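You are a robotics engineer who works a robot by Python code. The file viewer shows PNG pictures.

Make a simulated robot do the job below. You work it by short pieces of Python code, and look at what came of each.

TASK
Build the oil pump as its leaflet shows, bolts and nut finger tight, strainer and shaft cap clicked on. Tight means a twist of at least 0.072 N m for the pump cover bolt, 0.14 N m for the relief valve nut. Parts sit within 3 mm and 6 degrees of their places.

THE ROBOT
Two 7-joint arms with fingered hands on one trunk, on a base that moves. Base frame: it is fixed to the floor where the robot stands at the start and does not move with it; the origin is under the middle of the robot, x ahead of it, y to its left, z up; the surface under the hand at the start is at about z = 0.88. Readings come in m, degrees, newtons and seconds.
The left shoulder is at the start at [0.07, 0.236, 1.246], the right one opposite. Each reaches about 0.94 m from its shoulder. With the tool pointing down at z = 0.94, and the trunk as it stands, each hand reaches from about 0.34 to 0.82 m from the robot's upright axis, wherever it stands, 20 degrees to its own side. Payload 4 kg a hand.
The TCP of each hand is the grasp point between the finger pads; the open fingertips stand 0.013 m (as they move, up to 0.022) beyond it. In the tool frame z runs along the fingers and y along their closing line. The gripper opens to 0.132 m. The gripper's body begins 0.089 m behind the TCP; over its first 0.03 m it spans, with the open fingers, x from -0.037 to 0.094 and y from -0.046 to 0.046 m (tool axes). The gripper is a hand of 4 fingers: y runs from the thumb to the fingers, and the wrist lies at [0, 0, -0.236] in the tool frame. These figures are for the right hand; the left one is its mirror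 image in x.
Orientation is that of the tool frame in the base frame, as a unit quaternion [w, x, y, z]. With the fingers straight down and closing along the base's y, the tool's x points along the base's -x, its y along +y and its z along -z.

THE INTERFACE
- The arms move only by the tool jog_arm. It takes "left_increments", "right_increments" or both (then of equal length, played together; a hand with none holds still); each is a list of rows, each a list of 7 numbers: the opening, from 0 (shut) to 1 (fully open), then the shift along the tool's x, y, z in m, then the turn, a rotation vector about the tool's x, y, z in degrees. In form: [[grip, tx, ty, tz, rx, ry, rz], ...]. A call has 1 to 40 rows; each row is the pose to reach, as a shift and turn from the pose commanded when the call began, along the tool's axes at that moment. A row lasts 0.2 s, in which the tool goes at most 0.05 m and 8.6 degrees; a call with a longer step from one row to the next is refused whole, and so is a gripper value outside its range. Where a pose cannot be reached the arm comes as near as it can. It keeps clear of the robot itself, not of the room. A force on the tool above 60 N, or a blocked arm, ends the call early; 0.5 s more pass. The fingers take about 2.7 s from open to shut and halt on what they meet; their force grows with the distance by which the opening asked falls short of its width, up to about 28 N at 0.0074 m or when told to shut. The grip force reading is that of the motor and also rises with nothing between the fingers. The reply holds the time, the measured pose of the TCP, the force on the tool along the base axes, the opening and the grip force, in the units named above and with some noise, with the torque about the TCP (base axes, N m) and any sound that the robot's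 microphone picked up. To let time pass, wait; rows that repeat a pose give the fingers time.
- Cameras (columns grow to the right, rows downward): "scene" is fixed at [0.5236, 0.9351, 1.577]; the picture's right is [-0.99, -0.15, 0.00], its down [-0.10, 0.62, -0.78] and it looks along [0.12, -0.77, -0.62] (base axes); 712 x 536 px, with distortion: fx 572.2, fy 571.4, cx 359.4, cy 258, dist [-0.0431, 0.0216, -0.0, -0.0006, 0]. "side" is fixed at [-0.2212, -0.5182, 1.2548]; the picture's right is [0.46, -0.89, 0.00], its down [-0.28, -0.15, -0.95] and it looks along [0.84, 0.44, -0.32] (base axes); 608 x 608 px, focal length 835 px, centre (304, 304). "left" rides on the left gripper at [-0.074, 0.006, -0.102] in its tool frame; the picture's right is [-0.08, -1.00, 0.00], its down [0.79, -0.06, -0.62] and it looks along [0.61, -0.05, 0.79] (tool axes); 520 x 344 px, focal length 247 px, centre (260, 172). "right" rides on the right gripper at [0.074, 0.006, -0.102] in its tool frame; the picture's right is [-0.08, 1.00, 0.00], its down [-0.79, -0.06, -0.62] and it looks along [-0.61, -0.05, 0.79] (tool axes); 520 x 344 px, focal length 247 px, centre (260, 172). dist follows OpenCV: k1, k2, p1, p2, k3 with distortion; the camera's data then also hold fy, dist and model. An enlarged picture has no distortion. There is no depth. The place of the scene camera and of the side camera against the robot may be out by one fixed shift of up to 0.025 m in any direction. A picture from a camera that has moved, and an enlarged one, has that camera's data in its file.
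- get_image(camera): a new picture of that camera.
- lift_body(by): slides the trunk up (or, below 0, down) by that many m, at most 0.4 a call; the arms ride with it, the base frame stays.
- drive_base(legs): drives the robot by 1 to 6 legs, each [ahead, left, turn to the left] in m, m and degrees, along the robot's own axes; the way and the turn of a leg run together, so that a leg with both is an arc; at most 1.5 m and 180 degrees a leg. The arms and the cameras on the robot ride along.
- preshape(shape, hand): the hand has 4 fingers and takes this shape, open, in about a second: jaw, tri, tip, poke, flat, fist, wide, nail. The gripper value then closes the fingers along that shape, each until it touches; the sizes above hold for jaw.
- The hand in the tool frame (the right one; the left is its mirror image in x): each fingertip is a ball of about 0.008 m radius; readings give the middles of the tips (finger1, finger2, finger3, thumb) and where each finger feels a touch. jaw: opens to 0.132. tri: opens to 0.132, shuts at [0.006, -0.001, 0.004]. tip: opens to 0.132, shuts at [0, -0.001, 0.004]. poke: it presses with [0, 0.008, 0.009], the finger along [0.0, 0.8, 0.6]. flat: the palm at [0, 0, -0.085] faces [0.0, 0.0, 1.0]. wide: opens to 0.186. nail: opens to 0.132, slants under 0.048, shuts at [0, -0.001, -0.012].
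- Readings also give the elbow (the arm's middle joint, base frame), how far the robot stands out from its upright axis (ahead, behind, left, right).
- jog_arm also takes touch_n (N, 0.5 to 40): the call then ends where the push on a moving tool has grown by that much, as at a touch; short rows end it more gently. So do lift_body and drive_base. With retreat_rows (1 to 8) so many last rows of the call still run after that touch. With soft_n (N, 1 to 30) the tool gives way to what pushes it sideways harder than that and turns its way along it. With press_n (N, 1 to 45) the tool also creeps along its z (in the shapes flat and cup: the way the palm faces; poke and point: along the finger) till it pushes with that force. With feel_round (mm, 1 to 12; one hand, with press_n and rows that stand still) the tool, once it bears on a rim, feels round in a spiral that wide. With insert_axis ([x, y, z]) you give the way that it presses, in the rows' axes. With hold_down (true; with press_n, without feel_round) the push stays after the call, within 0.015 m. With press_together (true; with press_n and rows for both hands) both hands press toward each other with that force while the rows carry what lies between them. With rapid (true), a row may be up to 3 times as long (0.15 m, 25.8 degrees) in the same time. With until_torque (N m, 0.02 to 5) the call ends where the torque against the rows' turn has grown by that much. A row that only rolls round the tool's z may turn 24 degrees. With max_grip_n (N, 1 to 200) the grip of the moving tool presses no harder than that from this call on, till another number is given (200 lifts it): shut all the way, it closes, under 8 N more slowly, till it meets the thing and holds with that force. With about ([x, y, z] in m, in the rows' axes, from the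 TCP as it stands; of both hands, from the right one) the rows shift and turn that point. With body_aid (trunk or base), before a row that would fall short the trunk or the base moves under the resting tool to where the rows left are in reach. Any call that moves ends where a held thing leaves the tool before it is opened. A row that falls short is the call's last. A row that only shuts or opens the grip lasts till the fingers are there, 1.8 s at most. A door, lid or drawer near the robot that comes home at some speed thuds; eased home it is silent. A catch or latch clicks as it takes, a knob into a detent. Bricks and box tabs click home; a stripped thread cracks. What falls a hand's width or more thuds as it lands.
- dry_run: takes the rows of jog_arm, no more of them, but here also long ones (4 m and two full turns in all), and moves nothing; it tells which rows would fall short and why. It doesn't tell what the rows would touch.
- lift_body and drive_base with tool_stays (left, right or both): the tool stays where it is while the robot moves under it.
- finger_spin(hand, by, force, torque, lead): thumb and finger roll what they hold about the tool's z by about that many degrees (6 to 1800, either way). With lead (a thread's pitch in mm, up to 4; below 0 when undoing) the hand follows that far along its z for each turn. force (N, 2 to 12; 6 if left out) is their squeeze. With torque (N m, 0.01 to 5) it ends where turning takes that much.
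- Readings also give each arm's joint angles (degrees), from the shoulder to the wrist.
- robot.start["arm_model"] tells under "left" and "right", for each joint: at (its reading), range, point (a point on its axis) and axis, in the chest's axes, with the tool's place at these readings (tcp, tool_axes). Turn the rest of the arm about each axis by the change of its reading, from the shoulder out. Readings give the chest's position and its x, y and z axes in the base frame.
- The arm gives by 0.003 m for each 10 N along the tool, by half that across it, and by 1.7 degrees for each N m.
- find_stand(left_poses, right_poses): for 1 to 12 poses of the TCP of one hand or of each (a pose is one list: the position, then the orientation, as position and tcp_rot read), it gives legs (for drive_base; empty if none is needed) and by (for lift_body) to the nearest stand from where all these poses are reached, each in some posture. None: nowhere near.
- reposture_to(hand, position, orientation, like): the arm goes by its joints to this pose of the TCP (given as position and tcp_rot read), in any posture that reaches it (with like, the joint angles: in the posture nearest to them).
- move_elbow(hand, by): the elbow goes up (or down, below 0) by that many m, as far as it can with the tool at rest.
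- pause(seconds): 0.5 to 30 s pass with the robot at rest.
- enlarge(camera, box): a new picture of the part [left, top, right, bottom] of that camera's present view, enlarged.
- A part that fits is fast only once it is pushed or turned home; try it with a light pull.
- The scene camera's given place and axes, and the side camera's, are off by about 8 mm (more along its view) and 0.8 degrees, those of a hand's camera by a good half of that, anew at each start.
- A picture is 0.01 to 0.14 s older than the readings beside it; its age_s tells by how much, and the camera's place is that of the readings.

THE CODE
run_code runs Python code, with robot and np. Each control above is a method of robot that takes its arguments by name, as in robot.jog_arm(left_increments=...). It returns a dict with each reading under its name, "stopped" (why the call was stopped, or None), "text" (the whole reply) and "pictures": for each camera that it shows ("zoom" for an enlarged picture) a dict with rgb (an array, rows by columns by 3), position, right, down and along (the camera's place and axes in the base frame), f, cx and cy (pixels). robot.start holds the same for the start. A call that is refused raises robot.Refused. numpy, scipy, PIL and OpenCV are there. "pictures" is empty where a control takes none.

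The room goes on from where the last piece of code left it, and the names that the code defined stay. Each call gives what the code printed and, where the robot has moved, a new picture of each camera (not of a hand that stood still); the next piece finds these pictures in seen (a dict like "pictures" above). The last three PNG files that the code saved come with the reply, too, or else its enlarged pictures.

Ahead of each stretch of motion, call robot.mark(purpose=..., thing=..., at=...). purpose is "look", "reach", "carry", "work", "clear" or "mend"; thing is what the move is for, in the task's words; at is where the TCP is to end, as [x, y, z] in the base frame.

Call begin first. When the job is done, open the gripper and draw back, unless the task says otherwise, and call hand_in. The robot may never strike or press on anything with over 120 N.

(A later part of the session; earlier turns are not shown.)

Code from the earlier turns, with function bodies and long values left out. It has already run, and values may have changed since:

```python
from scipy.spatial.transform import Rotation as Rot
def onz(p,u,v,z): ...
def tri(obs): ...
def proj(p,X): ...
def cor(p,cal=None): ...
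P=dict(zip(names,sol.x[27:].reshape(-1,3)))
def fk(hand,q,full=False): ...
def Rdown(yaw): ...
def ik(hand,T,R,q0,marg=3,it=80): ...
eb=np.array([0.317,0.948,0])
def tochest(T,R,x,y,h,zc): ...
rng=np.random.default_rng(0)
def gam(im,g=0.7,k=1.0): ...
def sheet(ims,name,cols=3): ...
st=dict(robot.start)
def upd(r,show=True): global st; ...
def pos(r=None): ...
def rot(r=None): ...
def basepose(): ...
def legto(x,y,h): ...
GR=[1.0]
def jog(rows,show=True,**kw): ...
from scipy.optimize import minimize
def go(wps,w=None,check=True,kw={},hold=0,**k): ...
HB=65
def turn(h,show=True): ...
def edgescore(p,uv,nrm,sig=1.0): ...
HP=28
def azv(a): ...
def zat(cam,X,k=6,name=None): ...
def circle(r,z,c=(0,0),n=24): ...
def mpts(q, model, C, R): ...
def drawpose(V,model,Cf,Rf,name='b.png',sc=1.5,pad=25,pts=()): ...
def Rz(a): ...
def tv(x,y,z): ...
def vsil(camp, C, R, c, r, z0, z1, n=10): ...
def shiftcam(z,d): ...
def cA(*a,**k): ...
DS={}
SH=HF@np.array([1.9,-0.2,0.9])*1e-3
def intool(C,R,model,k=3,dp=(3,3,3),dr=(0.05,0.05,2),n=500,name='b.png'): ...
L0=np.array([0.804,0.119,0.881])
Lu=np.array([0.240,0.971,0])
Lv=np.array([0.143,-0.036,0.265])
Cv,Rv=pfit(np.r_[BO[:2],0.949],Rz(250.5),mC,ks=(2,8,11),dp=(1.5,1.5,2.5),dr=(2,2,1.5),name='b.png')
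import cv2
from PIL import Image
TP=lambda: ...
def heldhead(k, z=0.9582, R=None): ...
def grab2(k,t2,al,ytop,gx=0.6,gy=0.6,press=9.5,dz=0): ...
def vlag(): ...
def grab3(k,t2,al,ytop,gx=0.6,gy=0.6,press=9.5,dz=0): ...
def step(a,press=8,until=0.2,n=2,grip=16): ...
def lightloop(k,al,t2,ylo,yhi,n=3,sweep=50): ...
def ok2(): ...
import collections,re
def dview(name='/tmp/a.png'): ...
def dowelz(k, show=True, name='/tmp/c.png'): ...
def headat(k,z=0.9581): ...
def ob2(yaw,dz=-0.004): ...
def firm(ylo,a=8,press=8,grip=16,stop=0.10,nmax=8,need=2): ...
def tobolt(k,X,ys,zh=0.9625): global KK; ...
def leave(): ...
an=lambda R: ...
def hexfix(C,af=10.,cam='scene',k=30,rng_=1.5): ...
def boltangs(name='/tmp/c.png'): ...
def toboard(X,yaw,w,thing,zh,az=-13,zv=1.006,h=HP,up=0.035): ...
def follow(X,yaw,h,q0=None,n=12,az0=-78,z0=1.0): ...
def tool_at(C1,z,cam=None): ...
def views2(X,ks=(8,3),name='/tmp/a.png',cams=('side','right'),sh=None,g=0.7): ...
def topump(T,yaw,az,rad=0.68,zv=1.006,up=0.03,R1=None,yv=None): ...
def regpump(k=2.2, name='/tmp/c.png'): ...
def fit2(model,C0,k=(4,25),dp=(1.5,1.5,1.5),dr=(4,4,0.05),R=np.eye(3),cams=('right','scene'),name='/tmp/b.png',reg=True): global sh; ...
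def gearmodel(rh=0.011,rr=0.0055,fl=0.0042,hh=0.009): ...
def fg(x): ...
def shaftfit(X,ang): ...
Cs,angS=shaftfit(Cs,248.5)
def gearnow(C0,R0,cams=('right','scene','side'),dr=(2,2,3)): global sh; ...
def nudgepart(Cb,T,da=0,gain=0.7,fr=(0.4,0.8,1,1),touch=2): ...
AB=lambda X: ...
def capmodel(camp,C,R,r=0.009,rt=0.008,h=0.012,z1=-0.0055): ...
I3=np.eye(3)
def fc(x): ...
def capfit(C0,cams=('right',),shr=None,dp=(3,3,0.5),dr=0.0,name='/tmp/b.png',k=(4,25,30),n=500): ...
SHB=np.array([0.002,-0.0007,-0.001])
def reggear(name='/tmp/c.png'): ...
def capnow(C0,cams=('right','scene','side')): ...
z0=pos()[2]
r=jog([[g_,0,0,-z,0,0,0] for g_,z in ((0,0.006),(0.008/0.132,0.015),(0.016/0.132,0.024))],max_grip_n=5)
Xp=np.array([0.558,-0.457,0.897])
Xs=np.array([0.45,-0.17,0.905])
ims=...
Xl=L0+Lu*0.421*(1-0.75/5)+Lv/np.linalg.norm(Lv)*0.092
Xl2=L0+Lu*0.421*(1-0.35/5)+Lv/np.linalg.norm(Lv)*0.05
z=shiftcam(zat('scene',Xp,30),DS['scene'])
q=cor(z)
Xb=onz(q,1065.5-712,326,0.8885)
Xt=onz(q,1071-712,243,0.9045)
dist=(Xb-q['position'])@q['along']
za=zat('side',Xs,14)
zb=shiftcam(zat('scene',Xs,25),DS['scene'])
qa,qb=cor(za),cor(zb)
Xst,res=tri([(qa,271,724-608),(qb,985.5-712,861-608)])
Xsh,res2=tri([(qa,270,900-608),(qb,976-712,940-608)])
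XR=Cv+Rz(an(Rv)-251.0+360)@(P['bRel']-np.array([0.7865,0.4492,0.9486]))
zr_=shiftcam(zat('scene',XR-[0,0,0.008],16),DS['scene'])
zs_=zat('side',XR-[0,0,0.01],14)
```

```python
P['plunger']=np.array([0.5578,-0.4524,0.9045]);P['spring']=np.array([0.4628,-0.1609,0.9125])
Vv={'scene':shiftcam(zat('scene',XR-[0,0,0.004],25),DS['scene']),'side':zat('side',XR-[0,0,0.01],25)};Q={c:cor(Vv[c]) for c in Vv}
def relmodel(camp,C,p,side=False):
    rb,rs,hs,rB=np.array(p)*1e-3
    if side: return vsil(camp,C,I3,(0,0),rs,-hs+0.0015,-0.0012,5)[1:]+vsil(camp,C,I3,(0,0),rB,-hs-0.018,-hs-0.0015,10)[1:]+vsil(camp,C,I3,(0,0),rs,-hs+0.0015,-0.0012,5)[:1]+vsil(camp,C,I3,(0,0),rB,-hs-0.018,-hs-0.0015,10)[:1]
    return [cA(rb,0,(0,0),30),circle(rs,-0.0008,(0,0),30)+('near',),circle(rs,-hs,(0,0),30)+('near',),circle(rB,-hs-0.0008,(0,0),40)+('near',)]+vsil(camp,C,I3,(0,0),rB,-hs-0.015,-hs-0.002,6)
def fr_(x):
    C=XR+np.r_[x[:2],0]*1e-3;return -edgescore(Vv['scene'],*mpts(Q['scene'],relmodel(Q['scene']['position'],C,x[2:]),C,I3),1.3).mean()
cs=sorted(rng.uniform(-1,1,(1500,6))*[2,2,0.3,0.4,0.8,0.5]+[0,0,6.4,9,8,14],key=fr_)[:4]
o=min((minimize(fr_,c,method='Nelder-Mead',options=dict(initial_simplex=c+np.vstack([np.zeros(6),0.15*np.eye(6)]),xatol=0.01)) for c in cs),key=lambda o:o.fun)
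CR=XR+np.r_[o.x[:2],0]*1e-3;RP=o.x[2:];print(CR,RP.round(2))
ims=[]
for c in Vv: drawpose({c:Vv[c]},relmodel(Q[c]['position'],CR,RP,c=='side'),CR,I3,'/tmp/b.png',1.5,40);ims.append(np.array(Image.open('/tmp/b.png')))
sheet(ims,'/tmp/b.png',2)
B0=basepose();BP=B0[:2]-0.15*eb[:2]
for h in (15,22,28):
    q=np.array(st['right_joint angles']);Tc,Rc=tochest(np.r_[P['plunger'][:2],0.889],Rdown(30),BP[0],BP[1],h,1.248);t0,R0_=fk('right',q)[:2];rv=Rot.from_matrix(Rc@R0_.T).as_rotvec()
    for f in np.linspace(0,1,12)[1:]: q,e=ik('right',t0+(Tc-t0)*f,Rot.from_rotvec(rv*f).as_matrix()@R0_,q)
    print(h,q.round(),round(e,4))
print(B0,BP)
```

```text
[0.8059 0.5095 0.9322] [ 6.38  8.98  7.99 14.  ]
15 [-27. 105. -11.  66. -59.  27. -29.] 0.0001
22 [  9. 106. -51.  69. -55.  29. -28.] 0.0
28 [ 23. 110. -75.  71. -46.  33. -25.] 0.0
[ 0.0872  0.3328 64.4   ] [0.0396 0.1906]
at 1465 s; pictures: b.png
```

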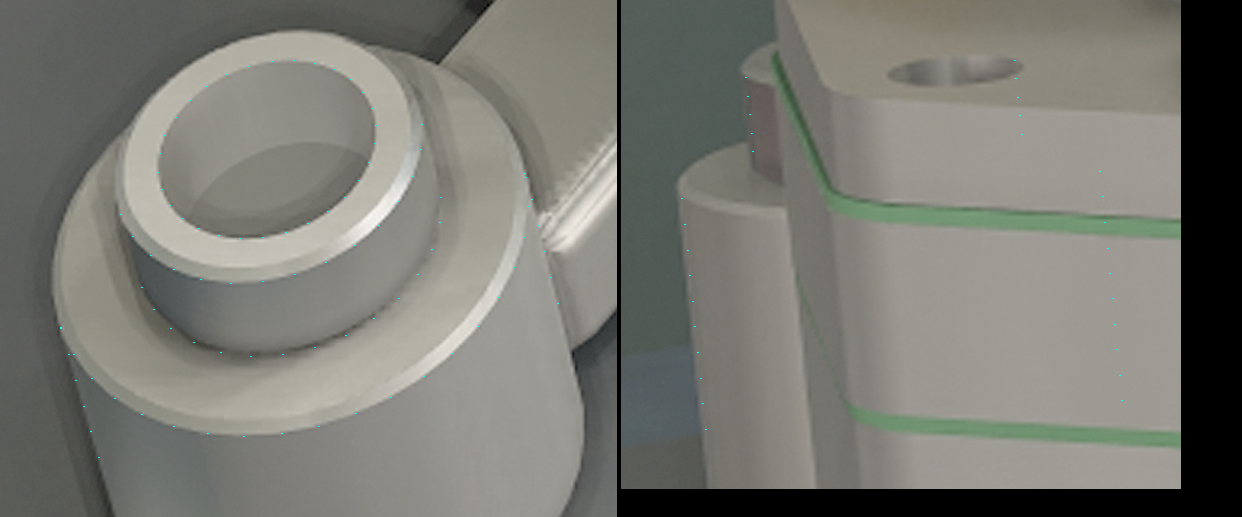

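```python
P['bRel']=CR;BH=np.array([0.0845,0.334])
X=P['plunger']-SH
robot.mark(purpose='reach',thing='plunger',at=[float(X[0]),float(X[1]),0.889])
b=basepose();p=pos();via=np.r_[b[:2]+azv(-6)[:2]*0.67,1.01]
go([p+[-0.01,-0.012,0.006],via],w=0.020,yaw=74.4,R1=Rdown(74.4),rspan=(0.1,1),gspan=(0,1),acc=0.012,rnd=0.02)
upd(robot.drive_base(legs=[legto(BP[0],BP[1],20)]));print(basepose())
T=np.r_[X[:2],0.910]
go([T+[0,0,0.035],T],yaw=30,R1=Rdown(30),rspan=(0,0.7),acc=0.010,rnd=0.035,hold=1)
upd(robot.pause(seconds=0.5),False)
def cylfit(C0,r,rt,h,cams=('right',),shr=None,dp=(3,3,0.5),dr=0.0,name='/tmp/b.png',k=(4,25,30),n=500,ch=0.001,label='cyl'):
    Vv={}
    for c in cams: Vv[c]=shiftcam(zat('right',C0-shr-[0,0,h/2],k[0]),shr) if c=='right' else shiftcam(zat(c,C0-[0,0,h/2],k[1] if c=='scene' else k[2]),DS[c])
    Q={c:cor(Vv[c]) for c in Vv};s=np.r_[dp,dr,dr].astype(float)
    def pose(x): x=x*s;return C0+x[:3]*1e-3,Rot.from_rotvec(np.radians([x[3],x[4],0])).as_matrix()
    def M(c,C,R): return [cA(rt,0,(0,0),24),circle(r-0.0002,-h+ch*0.6,(0,0),30)+('near',)]+vsil(Q[c]['position'],C,R,(0,0),r,-h+ch+0.0005,-ch-0.0005,10)
    def f(x,sig): C,R=pose(x);return -sum(edgescore(Vv[c],*mpts(Q[c],M(c,C,R),C,R),sig).mean() for c in Vv)*(1-0.01*x[2]**2)
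    cs=sorted(rng.uniform(-1,1,(n,5)),key=lambda x:f(x,2.5))[:3]
    o=min((minimize(f,c,args=(1.3,),method='Nelder-Mead',options=dict(initial_simplex=c+np.vstack([np.zeros(5),0.12*np.eye(5)]),xatol=0.01)) for c in cs),key=lambda o:o.fun)
    C,R=pose(o.x);ims=[]
    for c in Vv: drawpose({c:Vv[c]},M(c,C,R),C,R,name,1.5,40);ims.append(np.array(Image.open(name)))
    sheet(ims,name,len(ims))
    t=rot().T@(C-shr-pos());print(label,'in tool',(t*1e3).round(2),'lean',np.degrees(R[:2,2]).round(1));return C,R,t
C1,R1,t=cylfit(P['plunger'],0.006,0.0048,0.016,shr=SH,dp=(6,6,0.4),n=1500);print(TP())
```

```text
t 1467.3 p [0.7537 0.2626 1.0105] yaw 74.3 tilt [ 0.16 -0.02] F [-0.1, 0.0, -0.9] w 0.0188 gf 0.1 | stop: None
    ["right joints allow a turn about the tool's z of: [180.0, -170.0]"]
t 1470.1 p [ 0.4724 -0.3169  1.01  ] yaw 30.7 tilt [ 0.03 -0.11] F [0.0, 0.2, 0.8] w 0.0188 gf 0.0 | stop: None
[ 0.0415  0.1936 20.5   ]
t 1472.5 p [ 0.5582 -0.4521  0.9105] yaw 30.4 tilt [-0.17  0.19] F [-0.4, -0.1, 0.0] w 0.0188 gf 0.1 | stop: None
    ["right joints allow a turn about the tool's z of: [210.0, -220.0]"]
cyl in tool [-0.87  1.26  5.49] lean [0. 0.]
[[0.2, 18.4, -10.8], [0.3, -19.7, -13.3]]
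at 1473 s; pictures: scene, right, left, side, b.png
```

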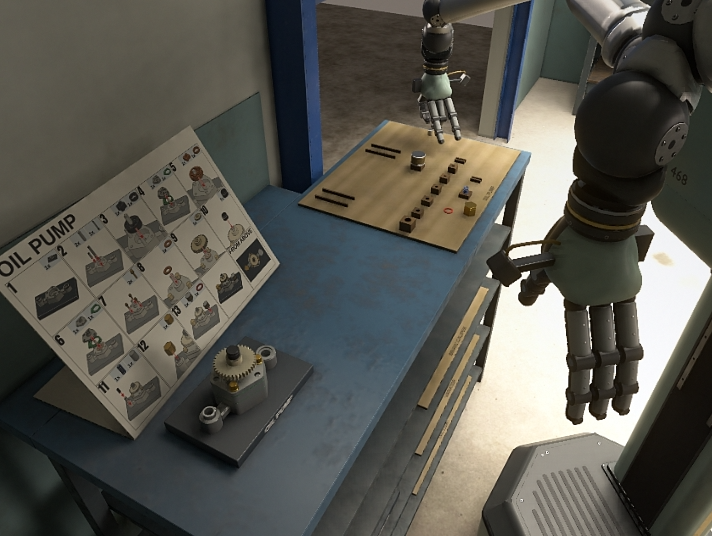

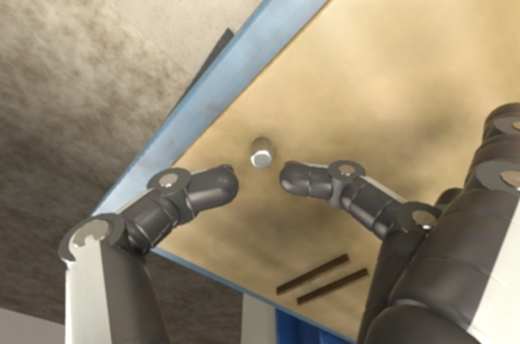

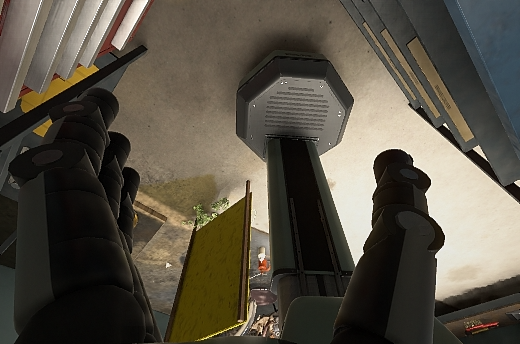

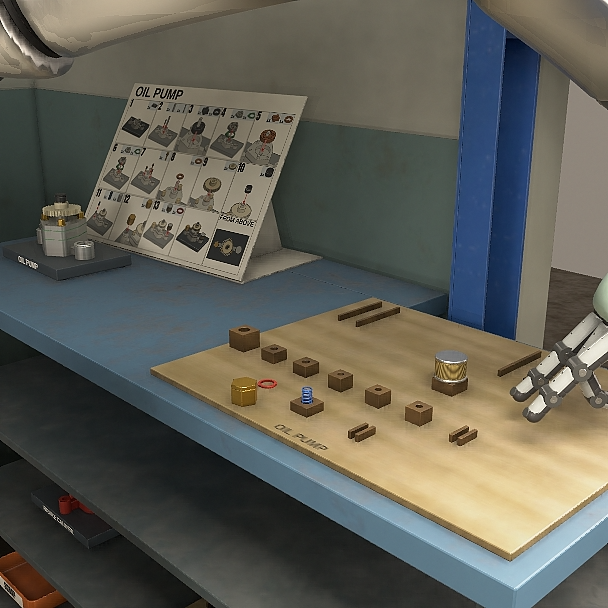

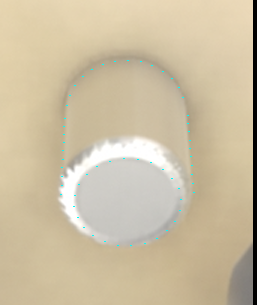

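```python
d=t-np.array([0.2,-1.2,-16.0])*1e-3;d[:2]*=0.8;g=GR[0]
r=jog([[g]+[float(v) for v in np.r_[d[:2]*min(1,f*2.5),d[2]*f]]+[0,0,0] for f in (0.2,0.5,0.78,0.94,1,1)])
C1,R1,t=cylfit(C1,0.006,0.0048,0.016,shr=SH,dp=(3,3,0.4),n=800)
if abs(t[0]-0.0002)<0.0013 and abs(t[1]+0.0012)<0.002:
    r=jog([[0,0,0,0,0,0,0]]*2,max_grip_n=4);print(TP())
    robot.mark(purpose='carry',thing='plunger',at=[0.804,0.511,0.927])
    r=jog([[0,0,0,-z,0,0,0] for z in (0.002,0.007,0.015,0.023,0.028)]);print(TP())
    C1,R1,t=cylfit(pos()+tv(0,-1.2,-16)+SH,0.006,0.0048,0.016,cams=('right',),shr=SH,dp=(2,2,1),dr=5,n=800)
views2(pos()+[0,0,0.008],(16,3),cams=('scene','right'))
```

```text
t 1474.3 p [ 0.5578 -0.4485  0.8903] yaw 30.4 tilt [-0.06  0.22] F [-0.6, -0.8, 0.0] w 0.0188 gf 0.0 | stop: None
    ["right joints allow a turn about the tool's z of: [210.0, -220.0]"]
cyl in tool [  0.63  -2.13 -15.11] lean [-0.  0.]
t 1475.8 p [ 0.5562 -0.4485  0.8908] yaw 30.4 tilt [-0.17  0.19] F [-0.8, 0.6, 1.5] w 0.008 gf 4.4 | stop: None
    ['left_mean force: [-0.3, 0.01, 0.31]', 'right_mean force: [0.08, 0.13, 0.05]', 'right_touch: [[0.0235, 0.0924, 0.0036], [0.0006, 0.0046, -0.0107], [-0.0233, 0.0935, 0.0025], [0.0004, -0.0073, -0.0117]]', "right joints allow a turn about the tool's z of: [210.0, -220.0]"]
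[[-0.6, 10.8, -11.0], [0.3, -13.9, -12.9]]
t 1477.3 p [ 0.5601 -0.449   0.9167] yaw 30.4 tilt [-0.06  0.22] F [1.0, 0.1, 1.2] w 0.008 gf 4.2 | stop: None
    ['right_touch: [-, [0.0001, 0.005, -0.0113], -, [0.0007, -0.0071, -0.0116]]', "right joints allow a turn about the tool's z of: [210.0, -220.0]"]
[[-0.6, 10.8, -11.0], [0.3, -13.9, -12.9]]
cyl in tool [  0.18  -1.41 -15.33] lean [-2.1  6.1]
at 1477 s; pictures: scene, right, side, b.png, a.png
```

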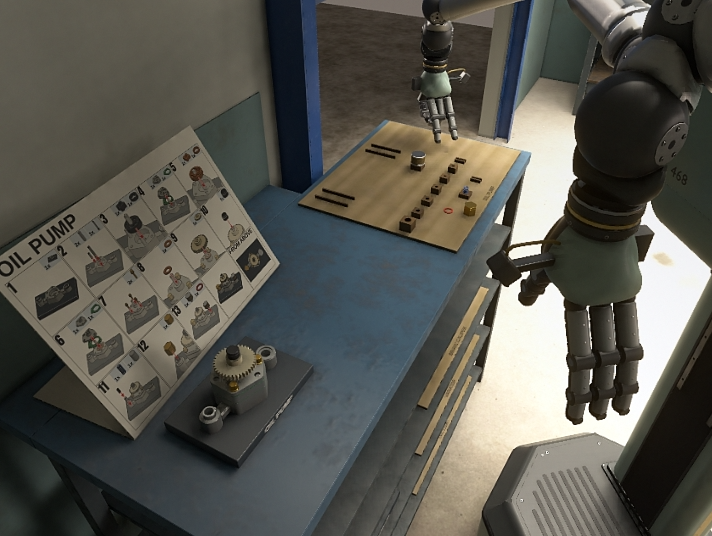

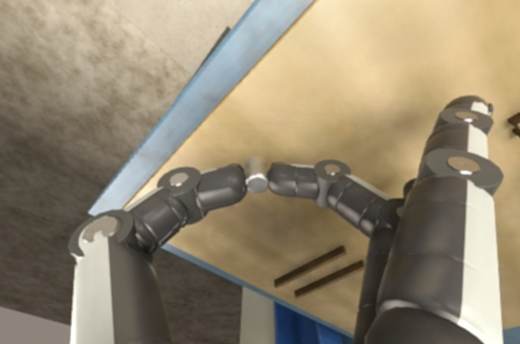

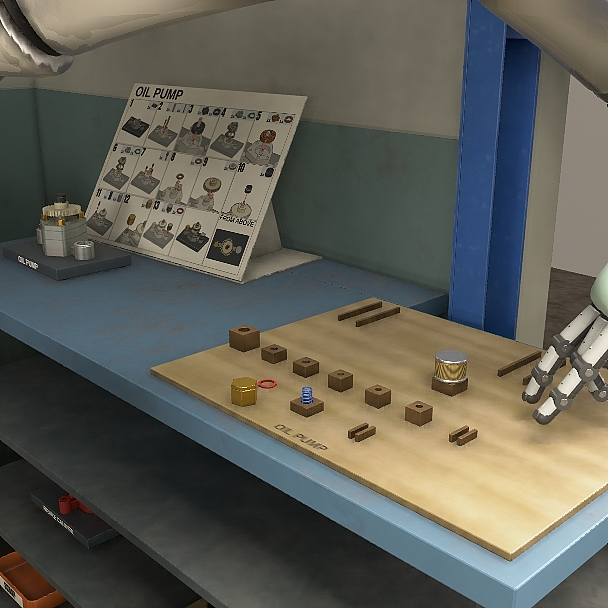

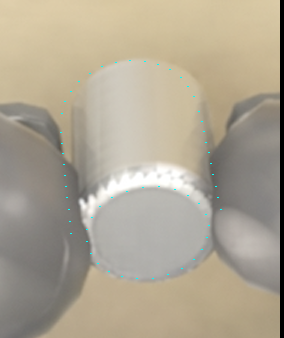

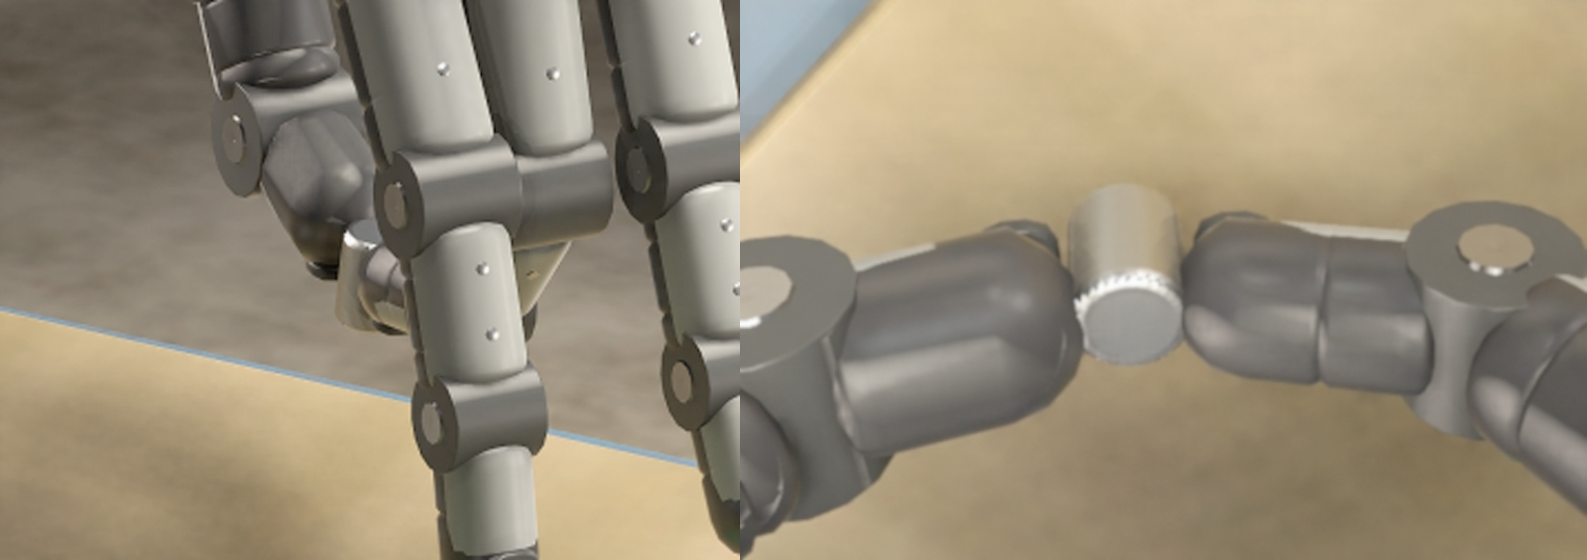

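```python
tP=t.copy()
b=basepose();via=np.r_[b[:2]+azv(-47)[:2]*0.68,1.012];p0=pos()
go([p0+[0,0,0.03],via],yaw=28,rspan=(0.2,1),acc=0.009,rnd=0.025)
upd(robot.drive_base(legs=[legto(BH[0],BH[1],HB)]));print(basepose())
def toboss(C,tt,yaw,zT,zv=1.012,R1=None):
    T=C-SHB-Rdown(yaw)@tt*[1,1,0];T[2]=zT
    return go([np.r_[T[:2],zv],T],yaw=yaw,R1=Rdown(yaw) if R1 is None else R1,rspan=(0,0.5),acc=0.007,vmax=0.028,rnd=0.012,hold=1)
toboss(CR,tP,72,0.9395)
upd(robot.pause(seconds=0.5),False)
def regrel(name='/tmp/c.png',C=None):
    C=CR if C is None else C
    z=zat('right',C-SHB-[0,0,0.006],3.5);q=cor(z);M=relmodel(q['position'],C-SHB,RP)
    f=lambda x,sig:-edgescore(z,*mpts(q,M,C-SHB-x*1e-3,I3),sig).mean()*(1-0.02*(x[2]/0.8)**2)
    g=np.arange(-5,5.1,0.5);c=min(([i,j,0] for i in g for j in g),key=lambda x:f(np.array(x),2.0))
    o=minimize(f,np.array(c,float),args=(1.0,),method='Nelder-Mead',options=dict(initial_simplex=np.array(c)+np.vstack([np.zeros(3),0.3*np.eye(3)]),xatol=0.01))
    s_=SHB+o.x*1e-3;drawpose({'right':z},M,C-s_,I3,name,1.6,60);print('shift',(s_*1e3).round(2),round(-o.fun,3));return s_
sh=regrel()
views2(CR+[0,0,0.008],(14,14),cams=('side','scene'))
```

```text
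t 1479.7 p [ 0.502  -0.3034  1.012 ] yaw 27.7 tilt [-0.03 -0.36] F [0.5, 1.0, -0.9] w 0.0079 gf 4.1 | stop: None
    ['right_touch: [-, [-0.0002, 0.0046, -0.0111], -, [-0.0006, -0.0068, -0.0126]]', "right joints allow a turn about the tool's z of: [180.0, -180.0]"]
t 1482.6 p [0.7673 0.2917 1.0106] yaw 71.3 tilt [ 0.23 -0.12] F [0.2, 0.5, 0.1] w 0.0084 gf 3.8 | stop: None
    ['right_touch: [-, [-0.0007, 0.0043, -0.0107], -, [0.0009, -0.0071, -0.0137]]']
[ 0.0864  0.3397 64.3   ]
t 1485.8 p [0.803  0.5095 0.9402] yaw 71.6 tilt [ 0.07 -0.09] F [0.8, 0.1, -0.1] w 0.0085 gf 3.8 | stop: None
    ['right_touch: [-, [0.0003, 0.0044, -0.0111], -, [0.0001, -0.0074, -0.013]]', "right joints allow a turn about the tool's z of: [170.0, -210.0]"]
shift [ 1.94 -0.24 -1.8 ] 0.304
at 1486 s; pictures: scene, right, left, side, c.png, a.png
```

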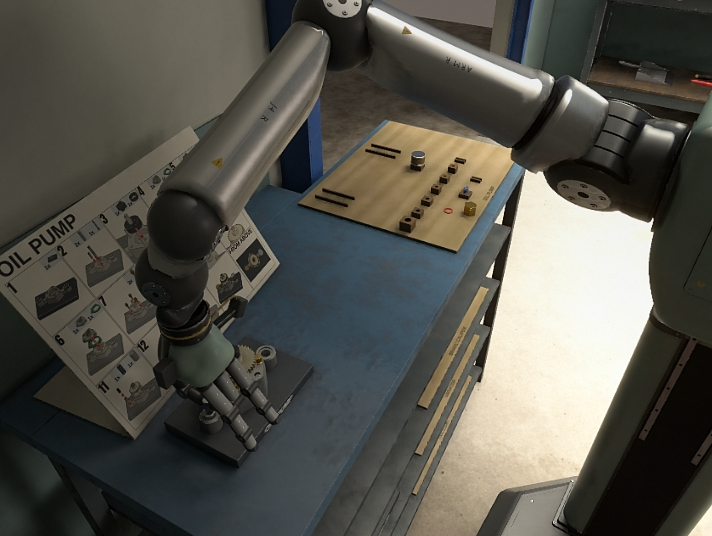

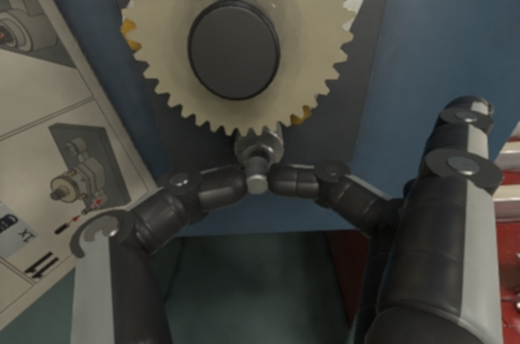

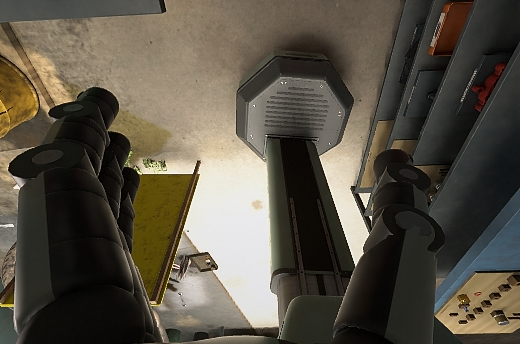

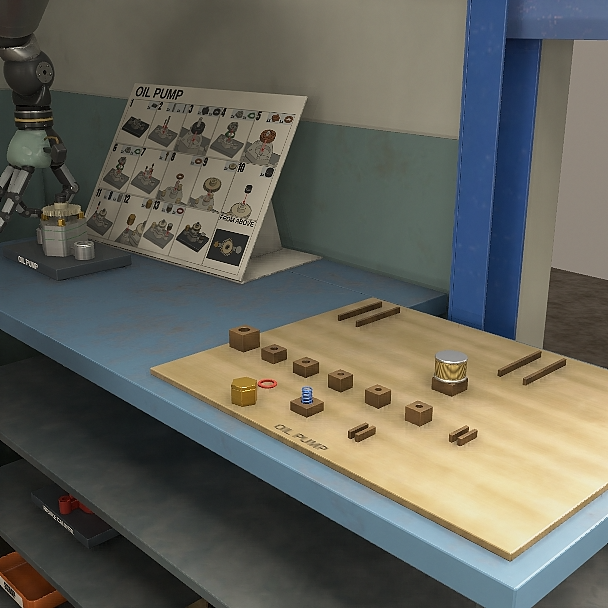

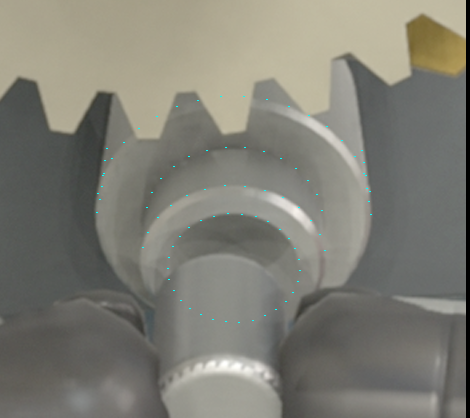

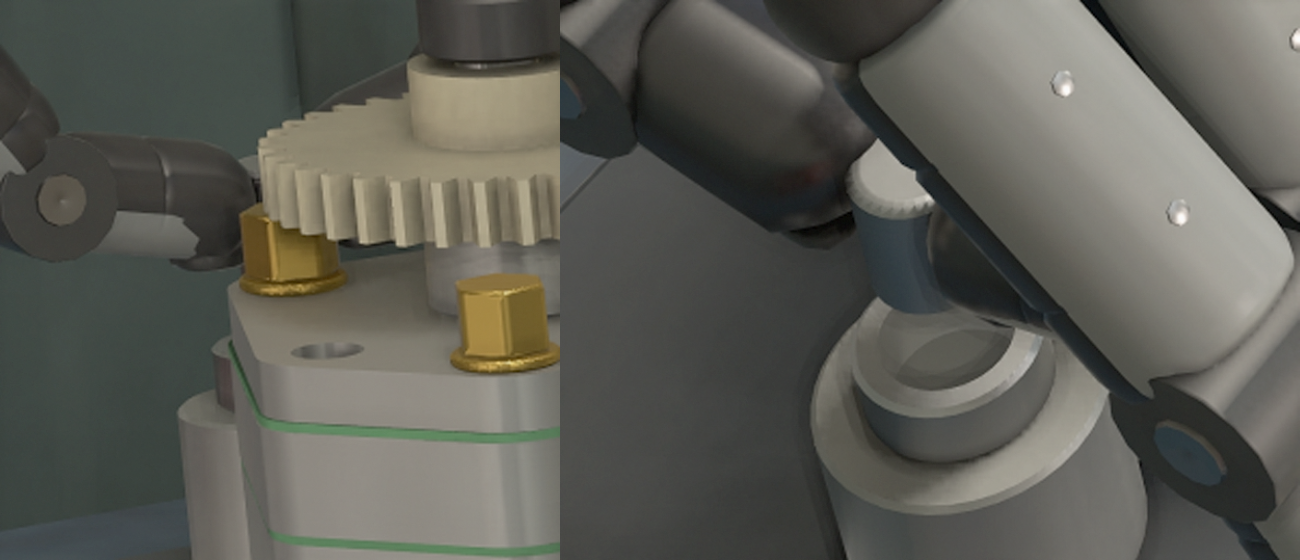

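```python
def plnow(C0,dr=5):
    C,R,t=cylfit(C0,0.006,0.0049,0.016,cams=('right','scene'),shr=sh,dp=(1.5,1.5,1.2),dr=dr,n=1500,k=(5,30,30));Cb=C+R@np.array([0,0,-0.016]);print('bottom-bore',((Cb-CR)*1e3).round(2),'top',((C-CR)*1e3).round(2));return C,R,Cb
C2,R2,Cb=plnow(pos()+rot()@tP+sh)
```

```text
cyl in tool [  0.1   -2.03 -15.88] lean [ 0.8 -2.5]
bottom-bore [ 0.68 -0.12  6.5 ] top [ 0.9  -0.82 22.48]
at 1486 s; pictures: b.png
```

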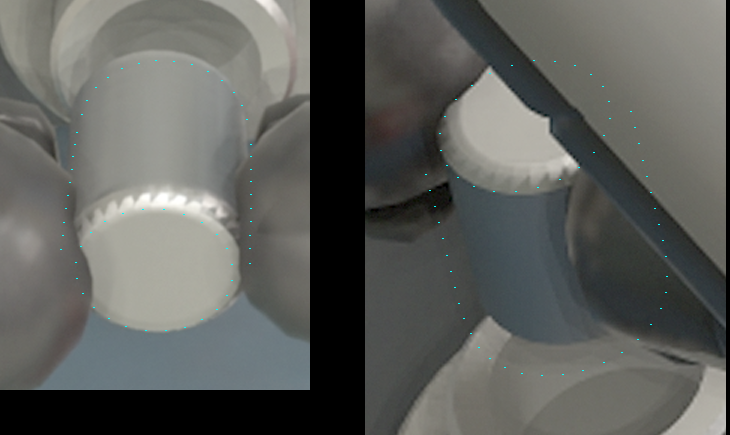

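```python
zr=shiftcam(zat('right',C2-sh-[0,0,0.012],5),sh);zs=shiftcam(zat('scene',C2-[0,0,0.012],22),DS['scene'])
print(zr['f'],zs['f'],zr['rgb'].shape,zs['rgb'].shape,(C2-cor(zr)['position'])@cor(zr)['along'],(C2-cor(zs)['position'])@cor(zs)['along'])
def gridim(z,x0,y0,w,h,s=3,g=0.75):
    im=cv2.resize(gam(z['rgb'],g)[y0:y0+h,x0:x0+w],None,fx=s,fy=s,interpolation=cv2.INTER_CUBIC)
    for x in range((x0+19)//20*20,x0+w,20): cv2.line(im,((x-x0)*s,0),((x-x0)*s,8),(255,255,0));cv2.putText(im,str(x),((x-x0)*s-12,20),0,0.4,(255,255,0))
    for y in range((y0+19)//20*20,y0+h,20): cv2.line(im,(0,(y-y0)*s),(8,(y-y0)*s),(255,255,0));cv2.putText(im,str(y),(10,(y-y0)*s+4),0,0.4,(255,255,0))
    return im
Image.fromarray(np.hstack([gridim(zr,140,20,240,300),gridim(zs,236,120,240,300)])).save('/tmp/a.png')
```

```text
1235.4 8612.1 (344, 520, 3) (539, 712, 3) 0.11567848123108049 0.7597742603287879
at 1486 s; pictures: a.png
```

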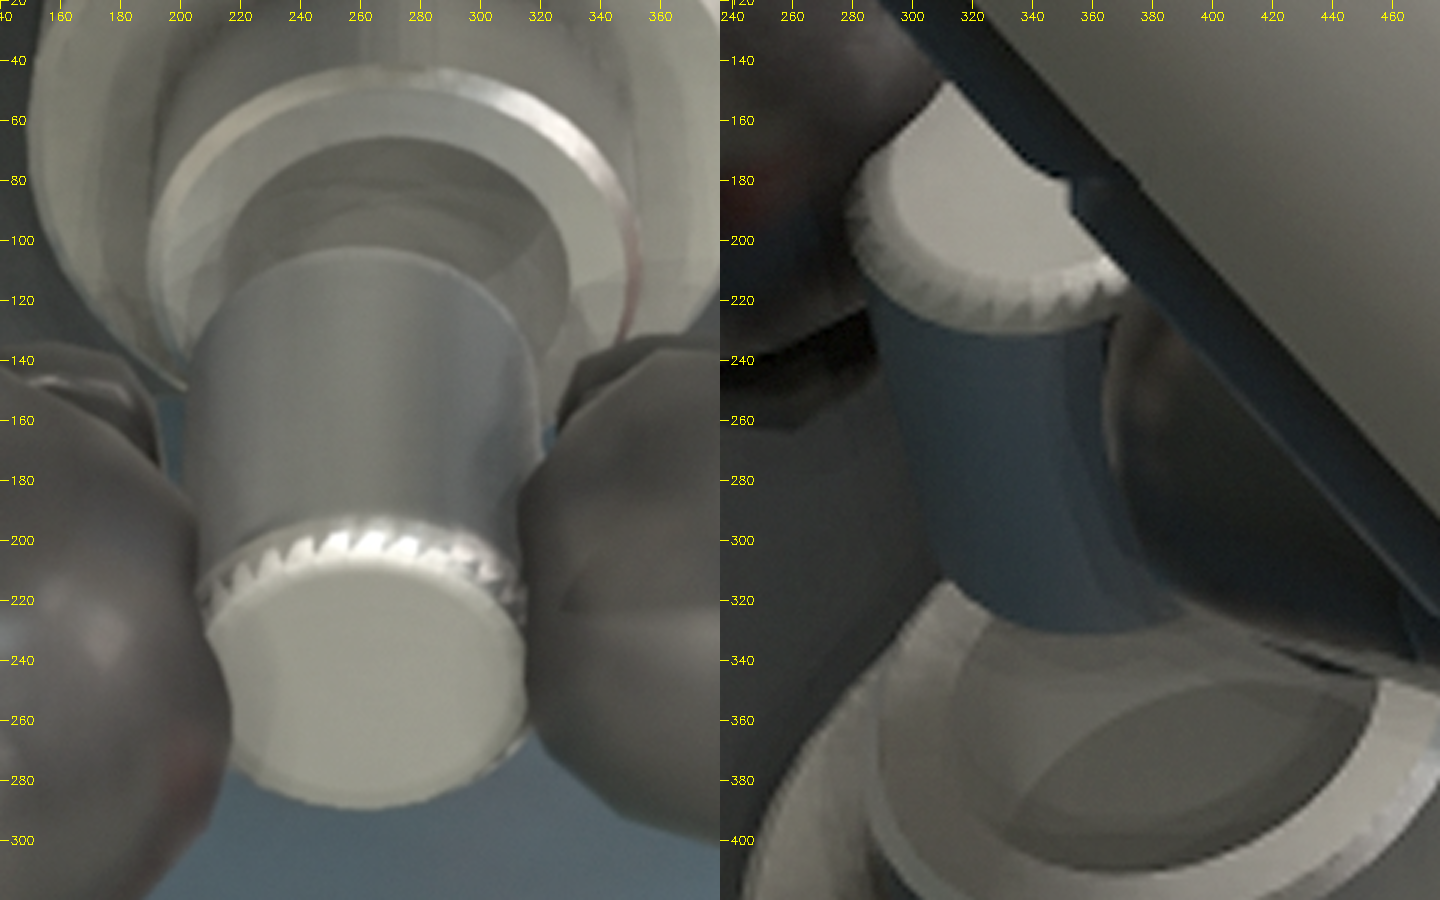

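```python
from scipy.optimize import least_squares
def circ3(C,R,r,z,n=200):
    a=np.linspace(0,2*np.pi,n);return C+np.c_[r*np.cos(a),r*np.sin(a),np.full(n,z)]@R.T
def ptdist(uv,p):
    a,b=uv[:-1],uv[1:];d=b-a;s=np.clip(((p-a)*d).sum(1)/(d*d).sum(1),0,1);return np.min(np.linalg.norm(a+s[:,None]*d-p,axis=1))
def handfit(obs,C0,extra=(),lean=True):
    # obs: (camera, kind, r, z, points); kind 'c' circle or 's' silhouette
    def pose(x): return C0+x[:3]*1e-3,Rot.from_rotvec(np.radians([x[3],x[4],0])*(1 if lean else 0)).as_matrix()
    def res(x):
        C,R=pose(x);o=[]
        for q,kind,r,z,pts in obs:
            mm=((C-q['position'])@q['along'])/q['f']*1e3
            if kind=='c': cv=[proj(q,circ3(C,R,r,z))]
            else: cv=[proj(q,C+X@R.T) for X,_,_ in vsil(q['position'],C,R,(0,0),r,z[0],z[1],3)]
            o+=[min(ptdist(c,np.array(p,float)) for c in cv)*mm for p in pts]
        return np.r_[o,x[3:5]*0.003]
    o=least_squares(res,np.zeros(5),x_scale=[1,1,1,3,3],diff_step=None);C,R=pose(o.x);print('rms',round(float(np.sqrt((o.fun**2).mean())),3),'lean',np.degrees(R[:2,2]).round(1));return C,R
qr,qs=cor(zr),cor(zs)
obs=[(qr,'c',0.0048,0,[(260,207),(260,289),(232,215),(290,215),(230,281),(295,280)]),(qr,'c',0.006,-0.0012,[(262,192),(230,201),(295,200)]),(qr,'c',0.006,-0.0148,[(261,102),(225,114),(300,114)]),(qr,'s',0.006,(-0.018,0.002),[(202,150),(203,180),(319,155)]),
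     (qs,'c',0.0048,0,[(291,182),(333,214),(305,205),(358,208)]),(qs,'c',0.006,-0.0012,[(278,193),(333,231),(295,220),(365,224)]),(qs,'c',0.006,-0.0148,[(357,331),(325,323),(385,326)]),(qs,'s',0.006,(-0.018,0.002),[(286,222),(298,268),(309,308)])]
C2,R2=handfit(obs,C2);Cb=C2+R2@np.array([0,0,-0.016]);print(((C2-CR)*1e3).round(2),((Cb-CR)*1e3).round(2),(rot().T@(C2-sh-pos())*1e3).round(2))
Cq,_=handfit([(qr,'c',0.0064,0,[(270,65),(330,112),(235,77),(308,77)]),(qr,'c',0.009,-0.0008,[(272,41),(189,115),(353,110)]),(qs,'c',0.0064,0,[(370,410),(455,352),(314,360),(420,398)])],CR,lean=False);print((Cq-CR)*1e3)
```

```text
rms 0.159 lean [-0.2 -0.1]
[ 0.14 -1.82 23.87] [ 0.21 -1.79  7.87] [  1.29  -1.63 -17.27]
rms 0.104 lean [0. 0.]
[-0.0007 -0.0471  0.0205]
at 1486 s; pictures: none, as the robot has not moved
```

```python
tPb=rot().T@(Cb-sh-pos());RtP=rot().T@R2
r,d=nudgepart(Cb,CR+[0,0,0.0015],0,gain=0.65,fr=(0.3,0.7,0.95,1,1))
sh=regrel();Cb=pos()+sh+rot()@tPb;print(((Cb-CR)*1e3).round(2))
def overlay(items,X,ks=(5,22),name='/tmp/a.png',cams=('right','scene')):
    ims=[]
    for c,k in zip(cams,ks):
        z=shiftcam(zat('right',X-sh,k),sh) if c=='right' else shiftcam(zat(c,X,k),DS[c]);q=cor(z);im=cv2.resize(gam(z['rgb'],0.7),None,fx=1.6,fy=1.6,interpolation=cv2.INTER_CUBIC)
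        for Pn in items:
            for u,v in proj(q,Pn)*1.6-0.5: cv2.circle(im,(int(round(u)),int(round(v))),1,(0,255,255),-1)
        u,v=(proj(q,X)*1.6).astype(int);im=im[max(0,v-275):v+275,max(0,u-300):u+300];ims.append(im)
    sheet(ims,name,len(ims))
overlay([circ3(Cb,I3,0.0048,0.016,24),circ3(Cb,I3,0.006,0.0012,24),circ3(CR,I3,0.0064,0,24)],CR+[0,0,0.007])
```

```text
t 1487.6 p [0.8045 0.5114 0.9315] yaw 71.8 tilt [ 0.13 -0.19] F [0.2, -0.1, 0.4] w 0.008 gf 4.1 | stop: None
    ['right_touch: [-, [0.0019, 0.0058, -0.0056], -, [0.0013, -0.0064, -0.0036]]', "right joints allow a turn about the tool's z of: [170.0, -210.0]"]
shift [ 0.88  0.51 -1.35] 0.328
[ 0.65  0.75 -0.78]
at 1488 s; pictures: scene, right, side, c.png, a.png
```

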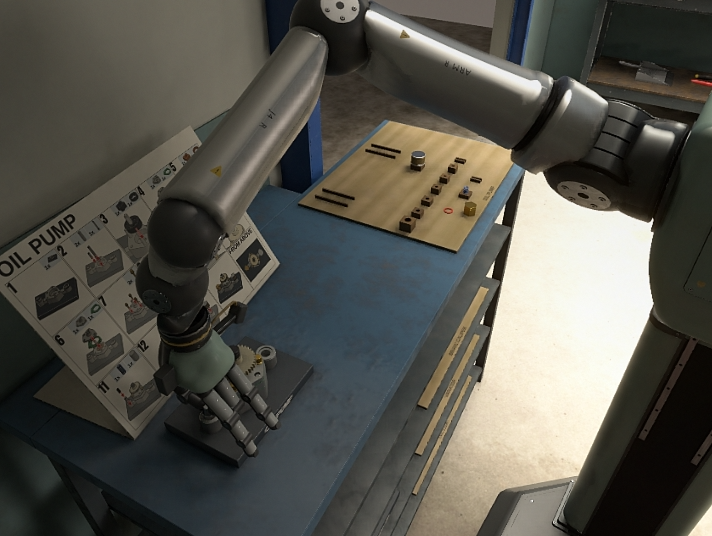

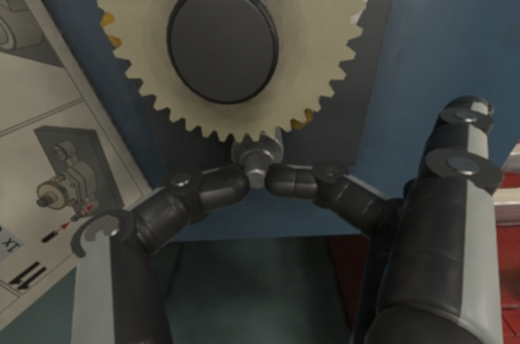

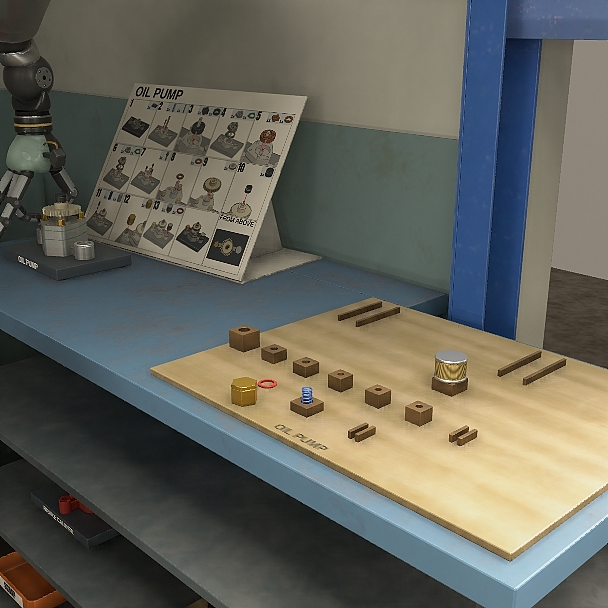

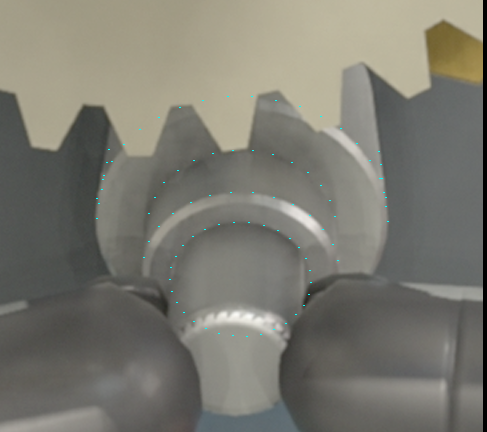

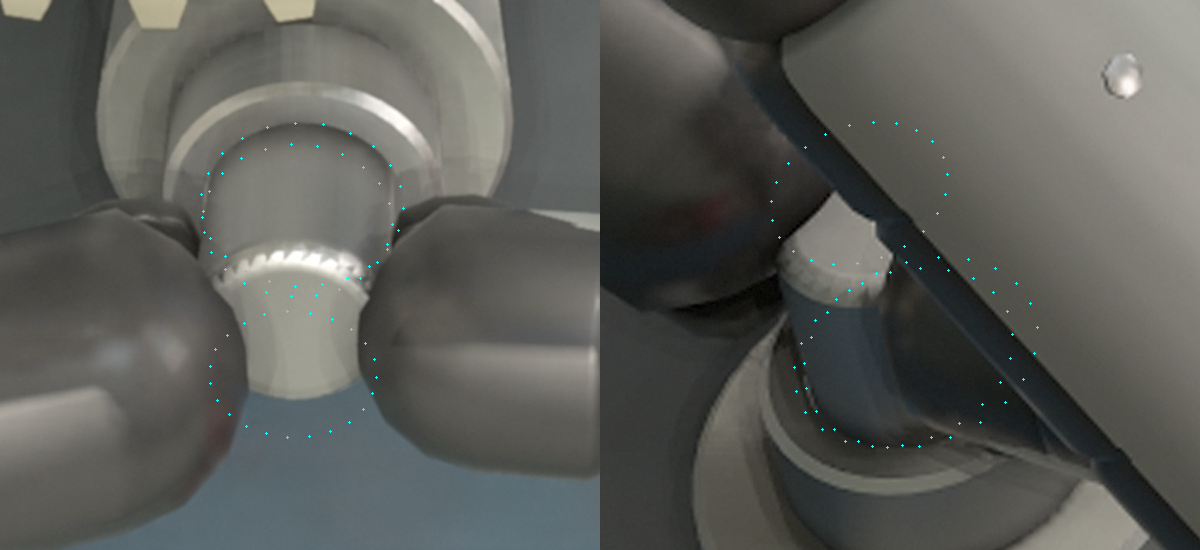

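```python
robot.mark(purpose='clear',thing='plunger',at=[float(v) for v in pos()+[0,0,0.012]])
g=0.019/0.132
r=jog([[g,0,0,0,0,0,0],[g,0,0,-0.005,0,0,0],[g,0,0,-0.012,0,0,0]])
upd(robot.pause(seconds=0.5),False);sh=regrel()
overlay([circ3(CR,I3,0.0064,0,24)],CR)
```

```text
t 1489.4 p [0.8034 0.5111 0.9441] yaw 71.6 tilt [ 0.23 -0.12] F [0.0, 1.0, 0.3] w 0.0186 gf 0.1 | stop: None
    ["right joints allow a turn about the tool's z of: [170.0, -210.0]"]
shift [ 1.48  0.16 -0.96] 0.407
at 1490 s; pictures: scene, right, side, c.png, a.png
```

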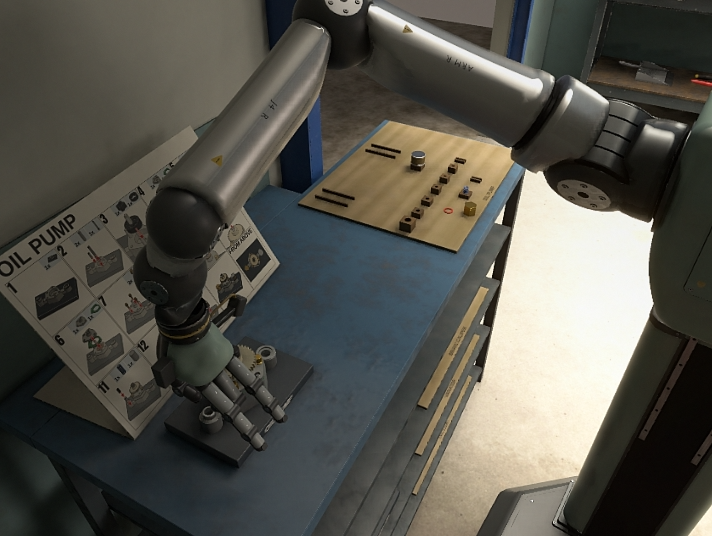

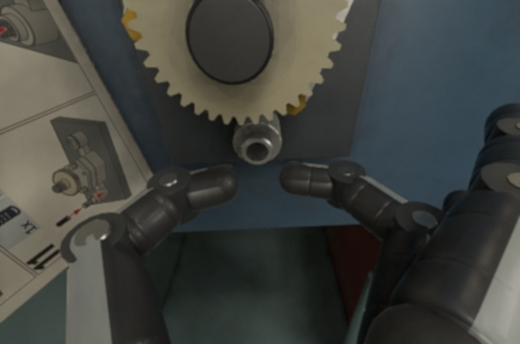

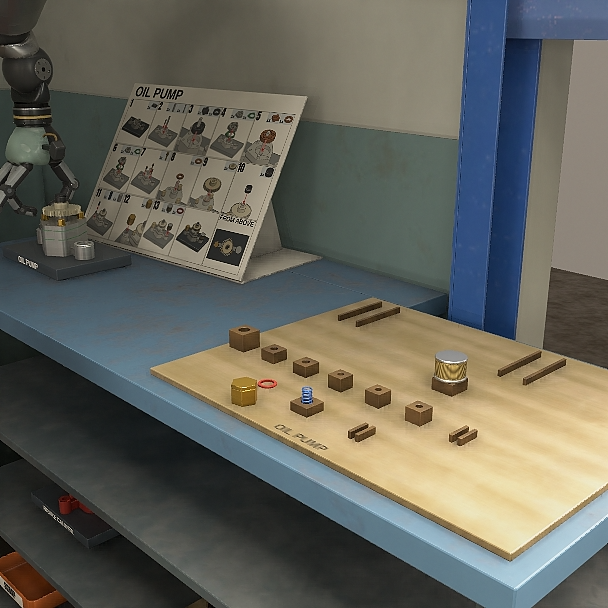

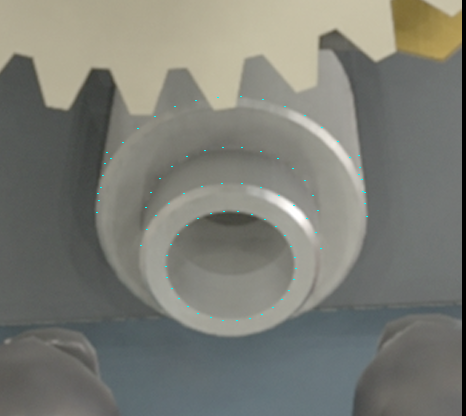

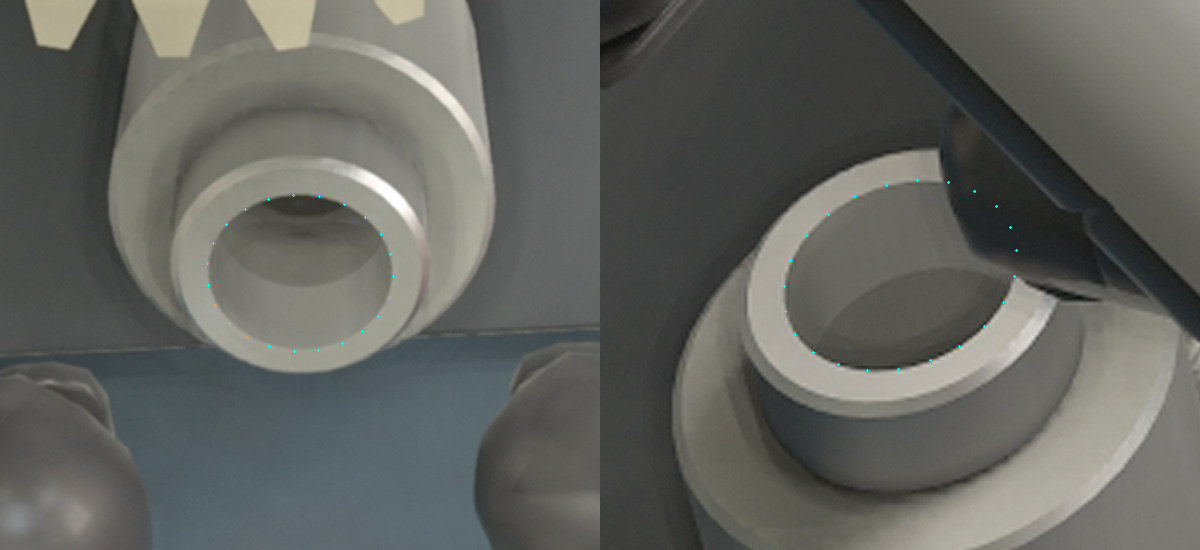

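```python
def toboard(X,yaw,w,thing,zh,az=-8,zv=1.012,h=HP,up=0.035,rs=0.3):
    robot.mark(purpose='reach',thing=thing,at=[float(v) for v in X])
    b=basepose();p=pos();via=np.r_[b[:2]+azv(az)[:2]*0.66,zv];yv=yaw+(b[2]-h)
    go([np.r_[p[:2],max(p[2]+0.002,zv+0.002)],via],w=w,yaw=yv,R1=Rdown(yv),rspan=(rs,1),gspan=(rs,1),acc=0.012,rnd=0.012)
    turn(h)
    T=np.r_[X[:2],zh]
    return go([T+[0,0,up],T],yaw=yaw,R1=Rdown(yaw),rspan=(0,0.7),acc=0.010,rnd=0.035,hold=1)
r=toboard(P['spring']-SH,50,0.019,'spring',0.917,h=20)
upd(robot.pause(seconds=0.5),False)
mS=[cA(0.0053,-0.0005,(0,0),30),cA(0.0039,-0.0005,(0,0),24)]
t,C1,R1=intool(P['spring']-SH,I3,mS,k=5,dp=(4,4,0.3),dr=(0.05,0.05,0.05),n=900)
t,X=tool_at(C1,P['spring'][2]-SH[2]);print(t*1e3,TP())
views2(P['spring'],(10,4))
```

```text
t 1492.8 p [0.7418 0.2474 1.0133] yaw 94.2 tilt [-0.32 -0.01] F [0.3, -0.5, -0.5] w 0.0186 gf 0.0 | stop: None
    ["right joints allow a turn about the tool's z of: [200.0, -150.0]"]
t 1495.3 p [ 0.4992 -0.1749  1.013 ] yaw 50.8 tilt [-0.1   0.21] F [0.4, 0.5, -0.4] w 0.0186 gf 0.1 | stop: None
t 1497.1 p [ 0.4625 -0.1574  0.9175] yaw 50.0 tilt [-0.26  0.01] F [0.6, -0.2, 0.0] w 0.0186 gf 0.1 | stop: None
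    ["right joints allow a turn about the tool's z of: [200.0, -150.0]"]
in tool [ 2.65 -2.15  3.99] vs given [ 1.44 -1.29  0.11] at [0. 0. 0.] lean 5.5 toward 19 turn 355.9
[ 2.5759 -2.1599  4.0996] [[0.7, 16.5, -11.3], [0.4, -18.8, -11.8]]
at 1498 s; pictures: scene, right, left, side, b.png, a.png
```

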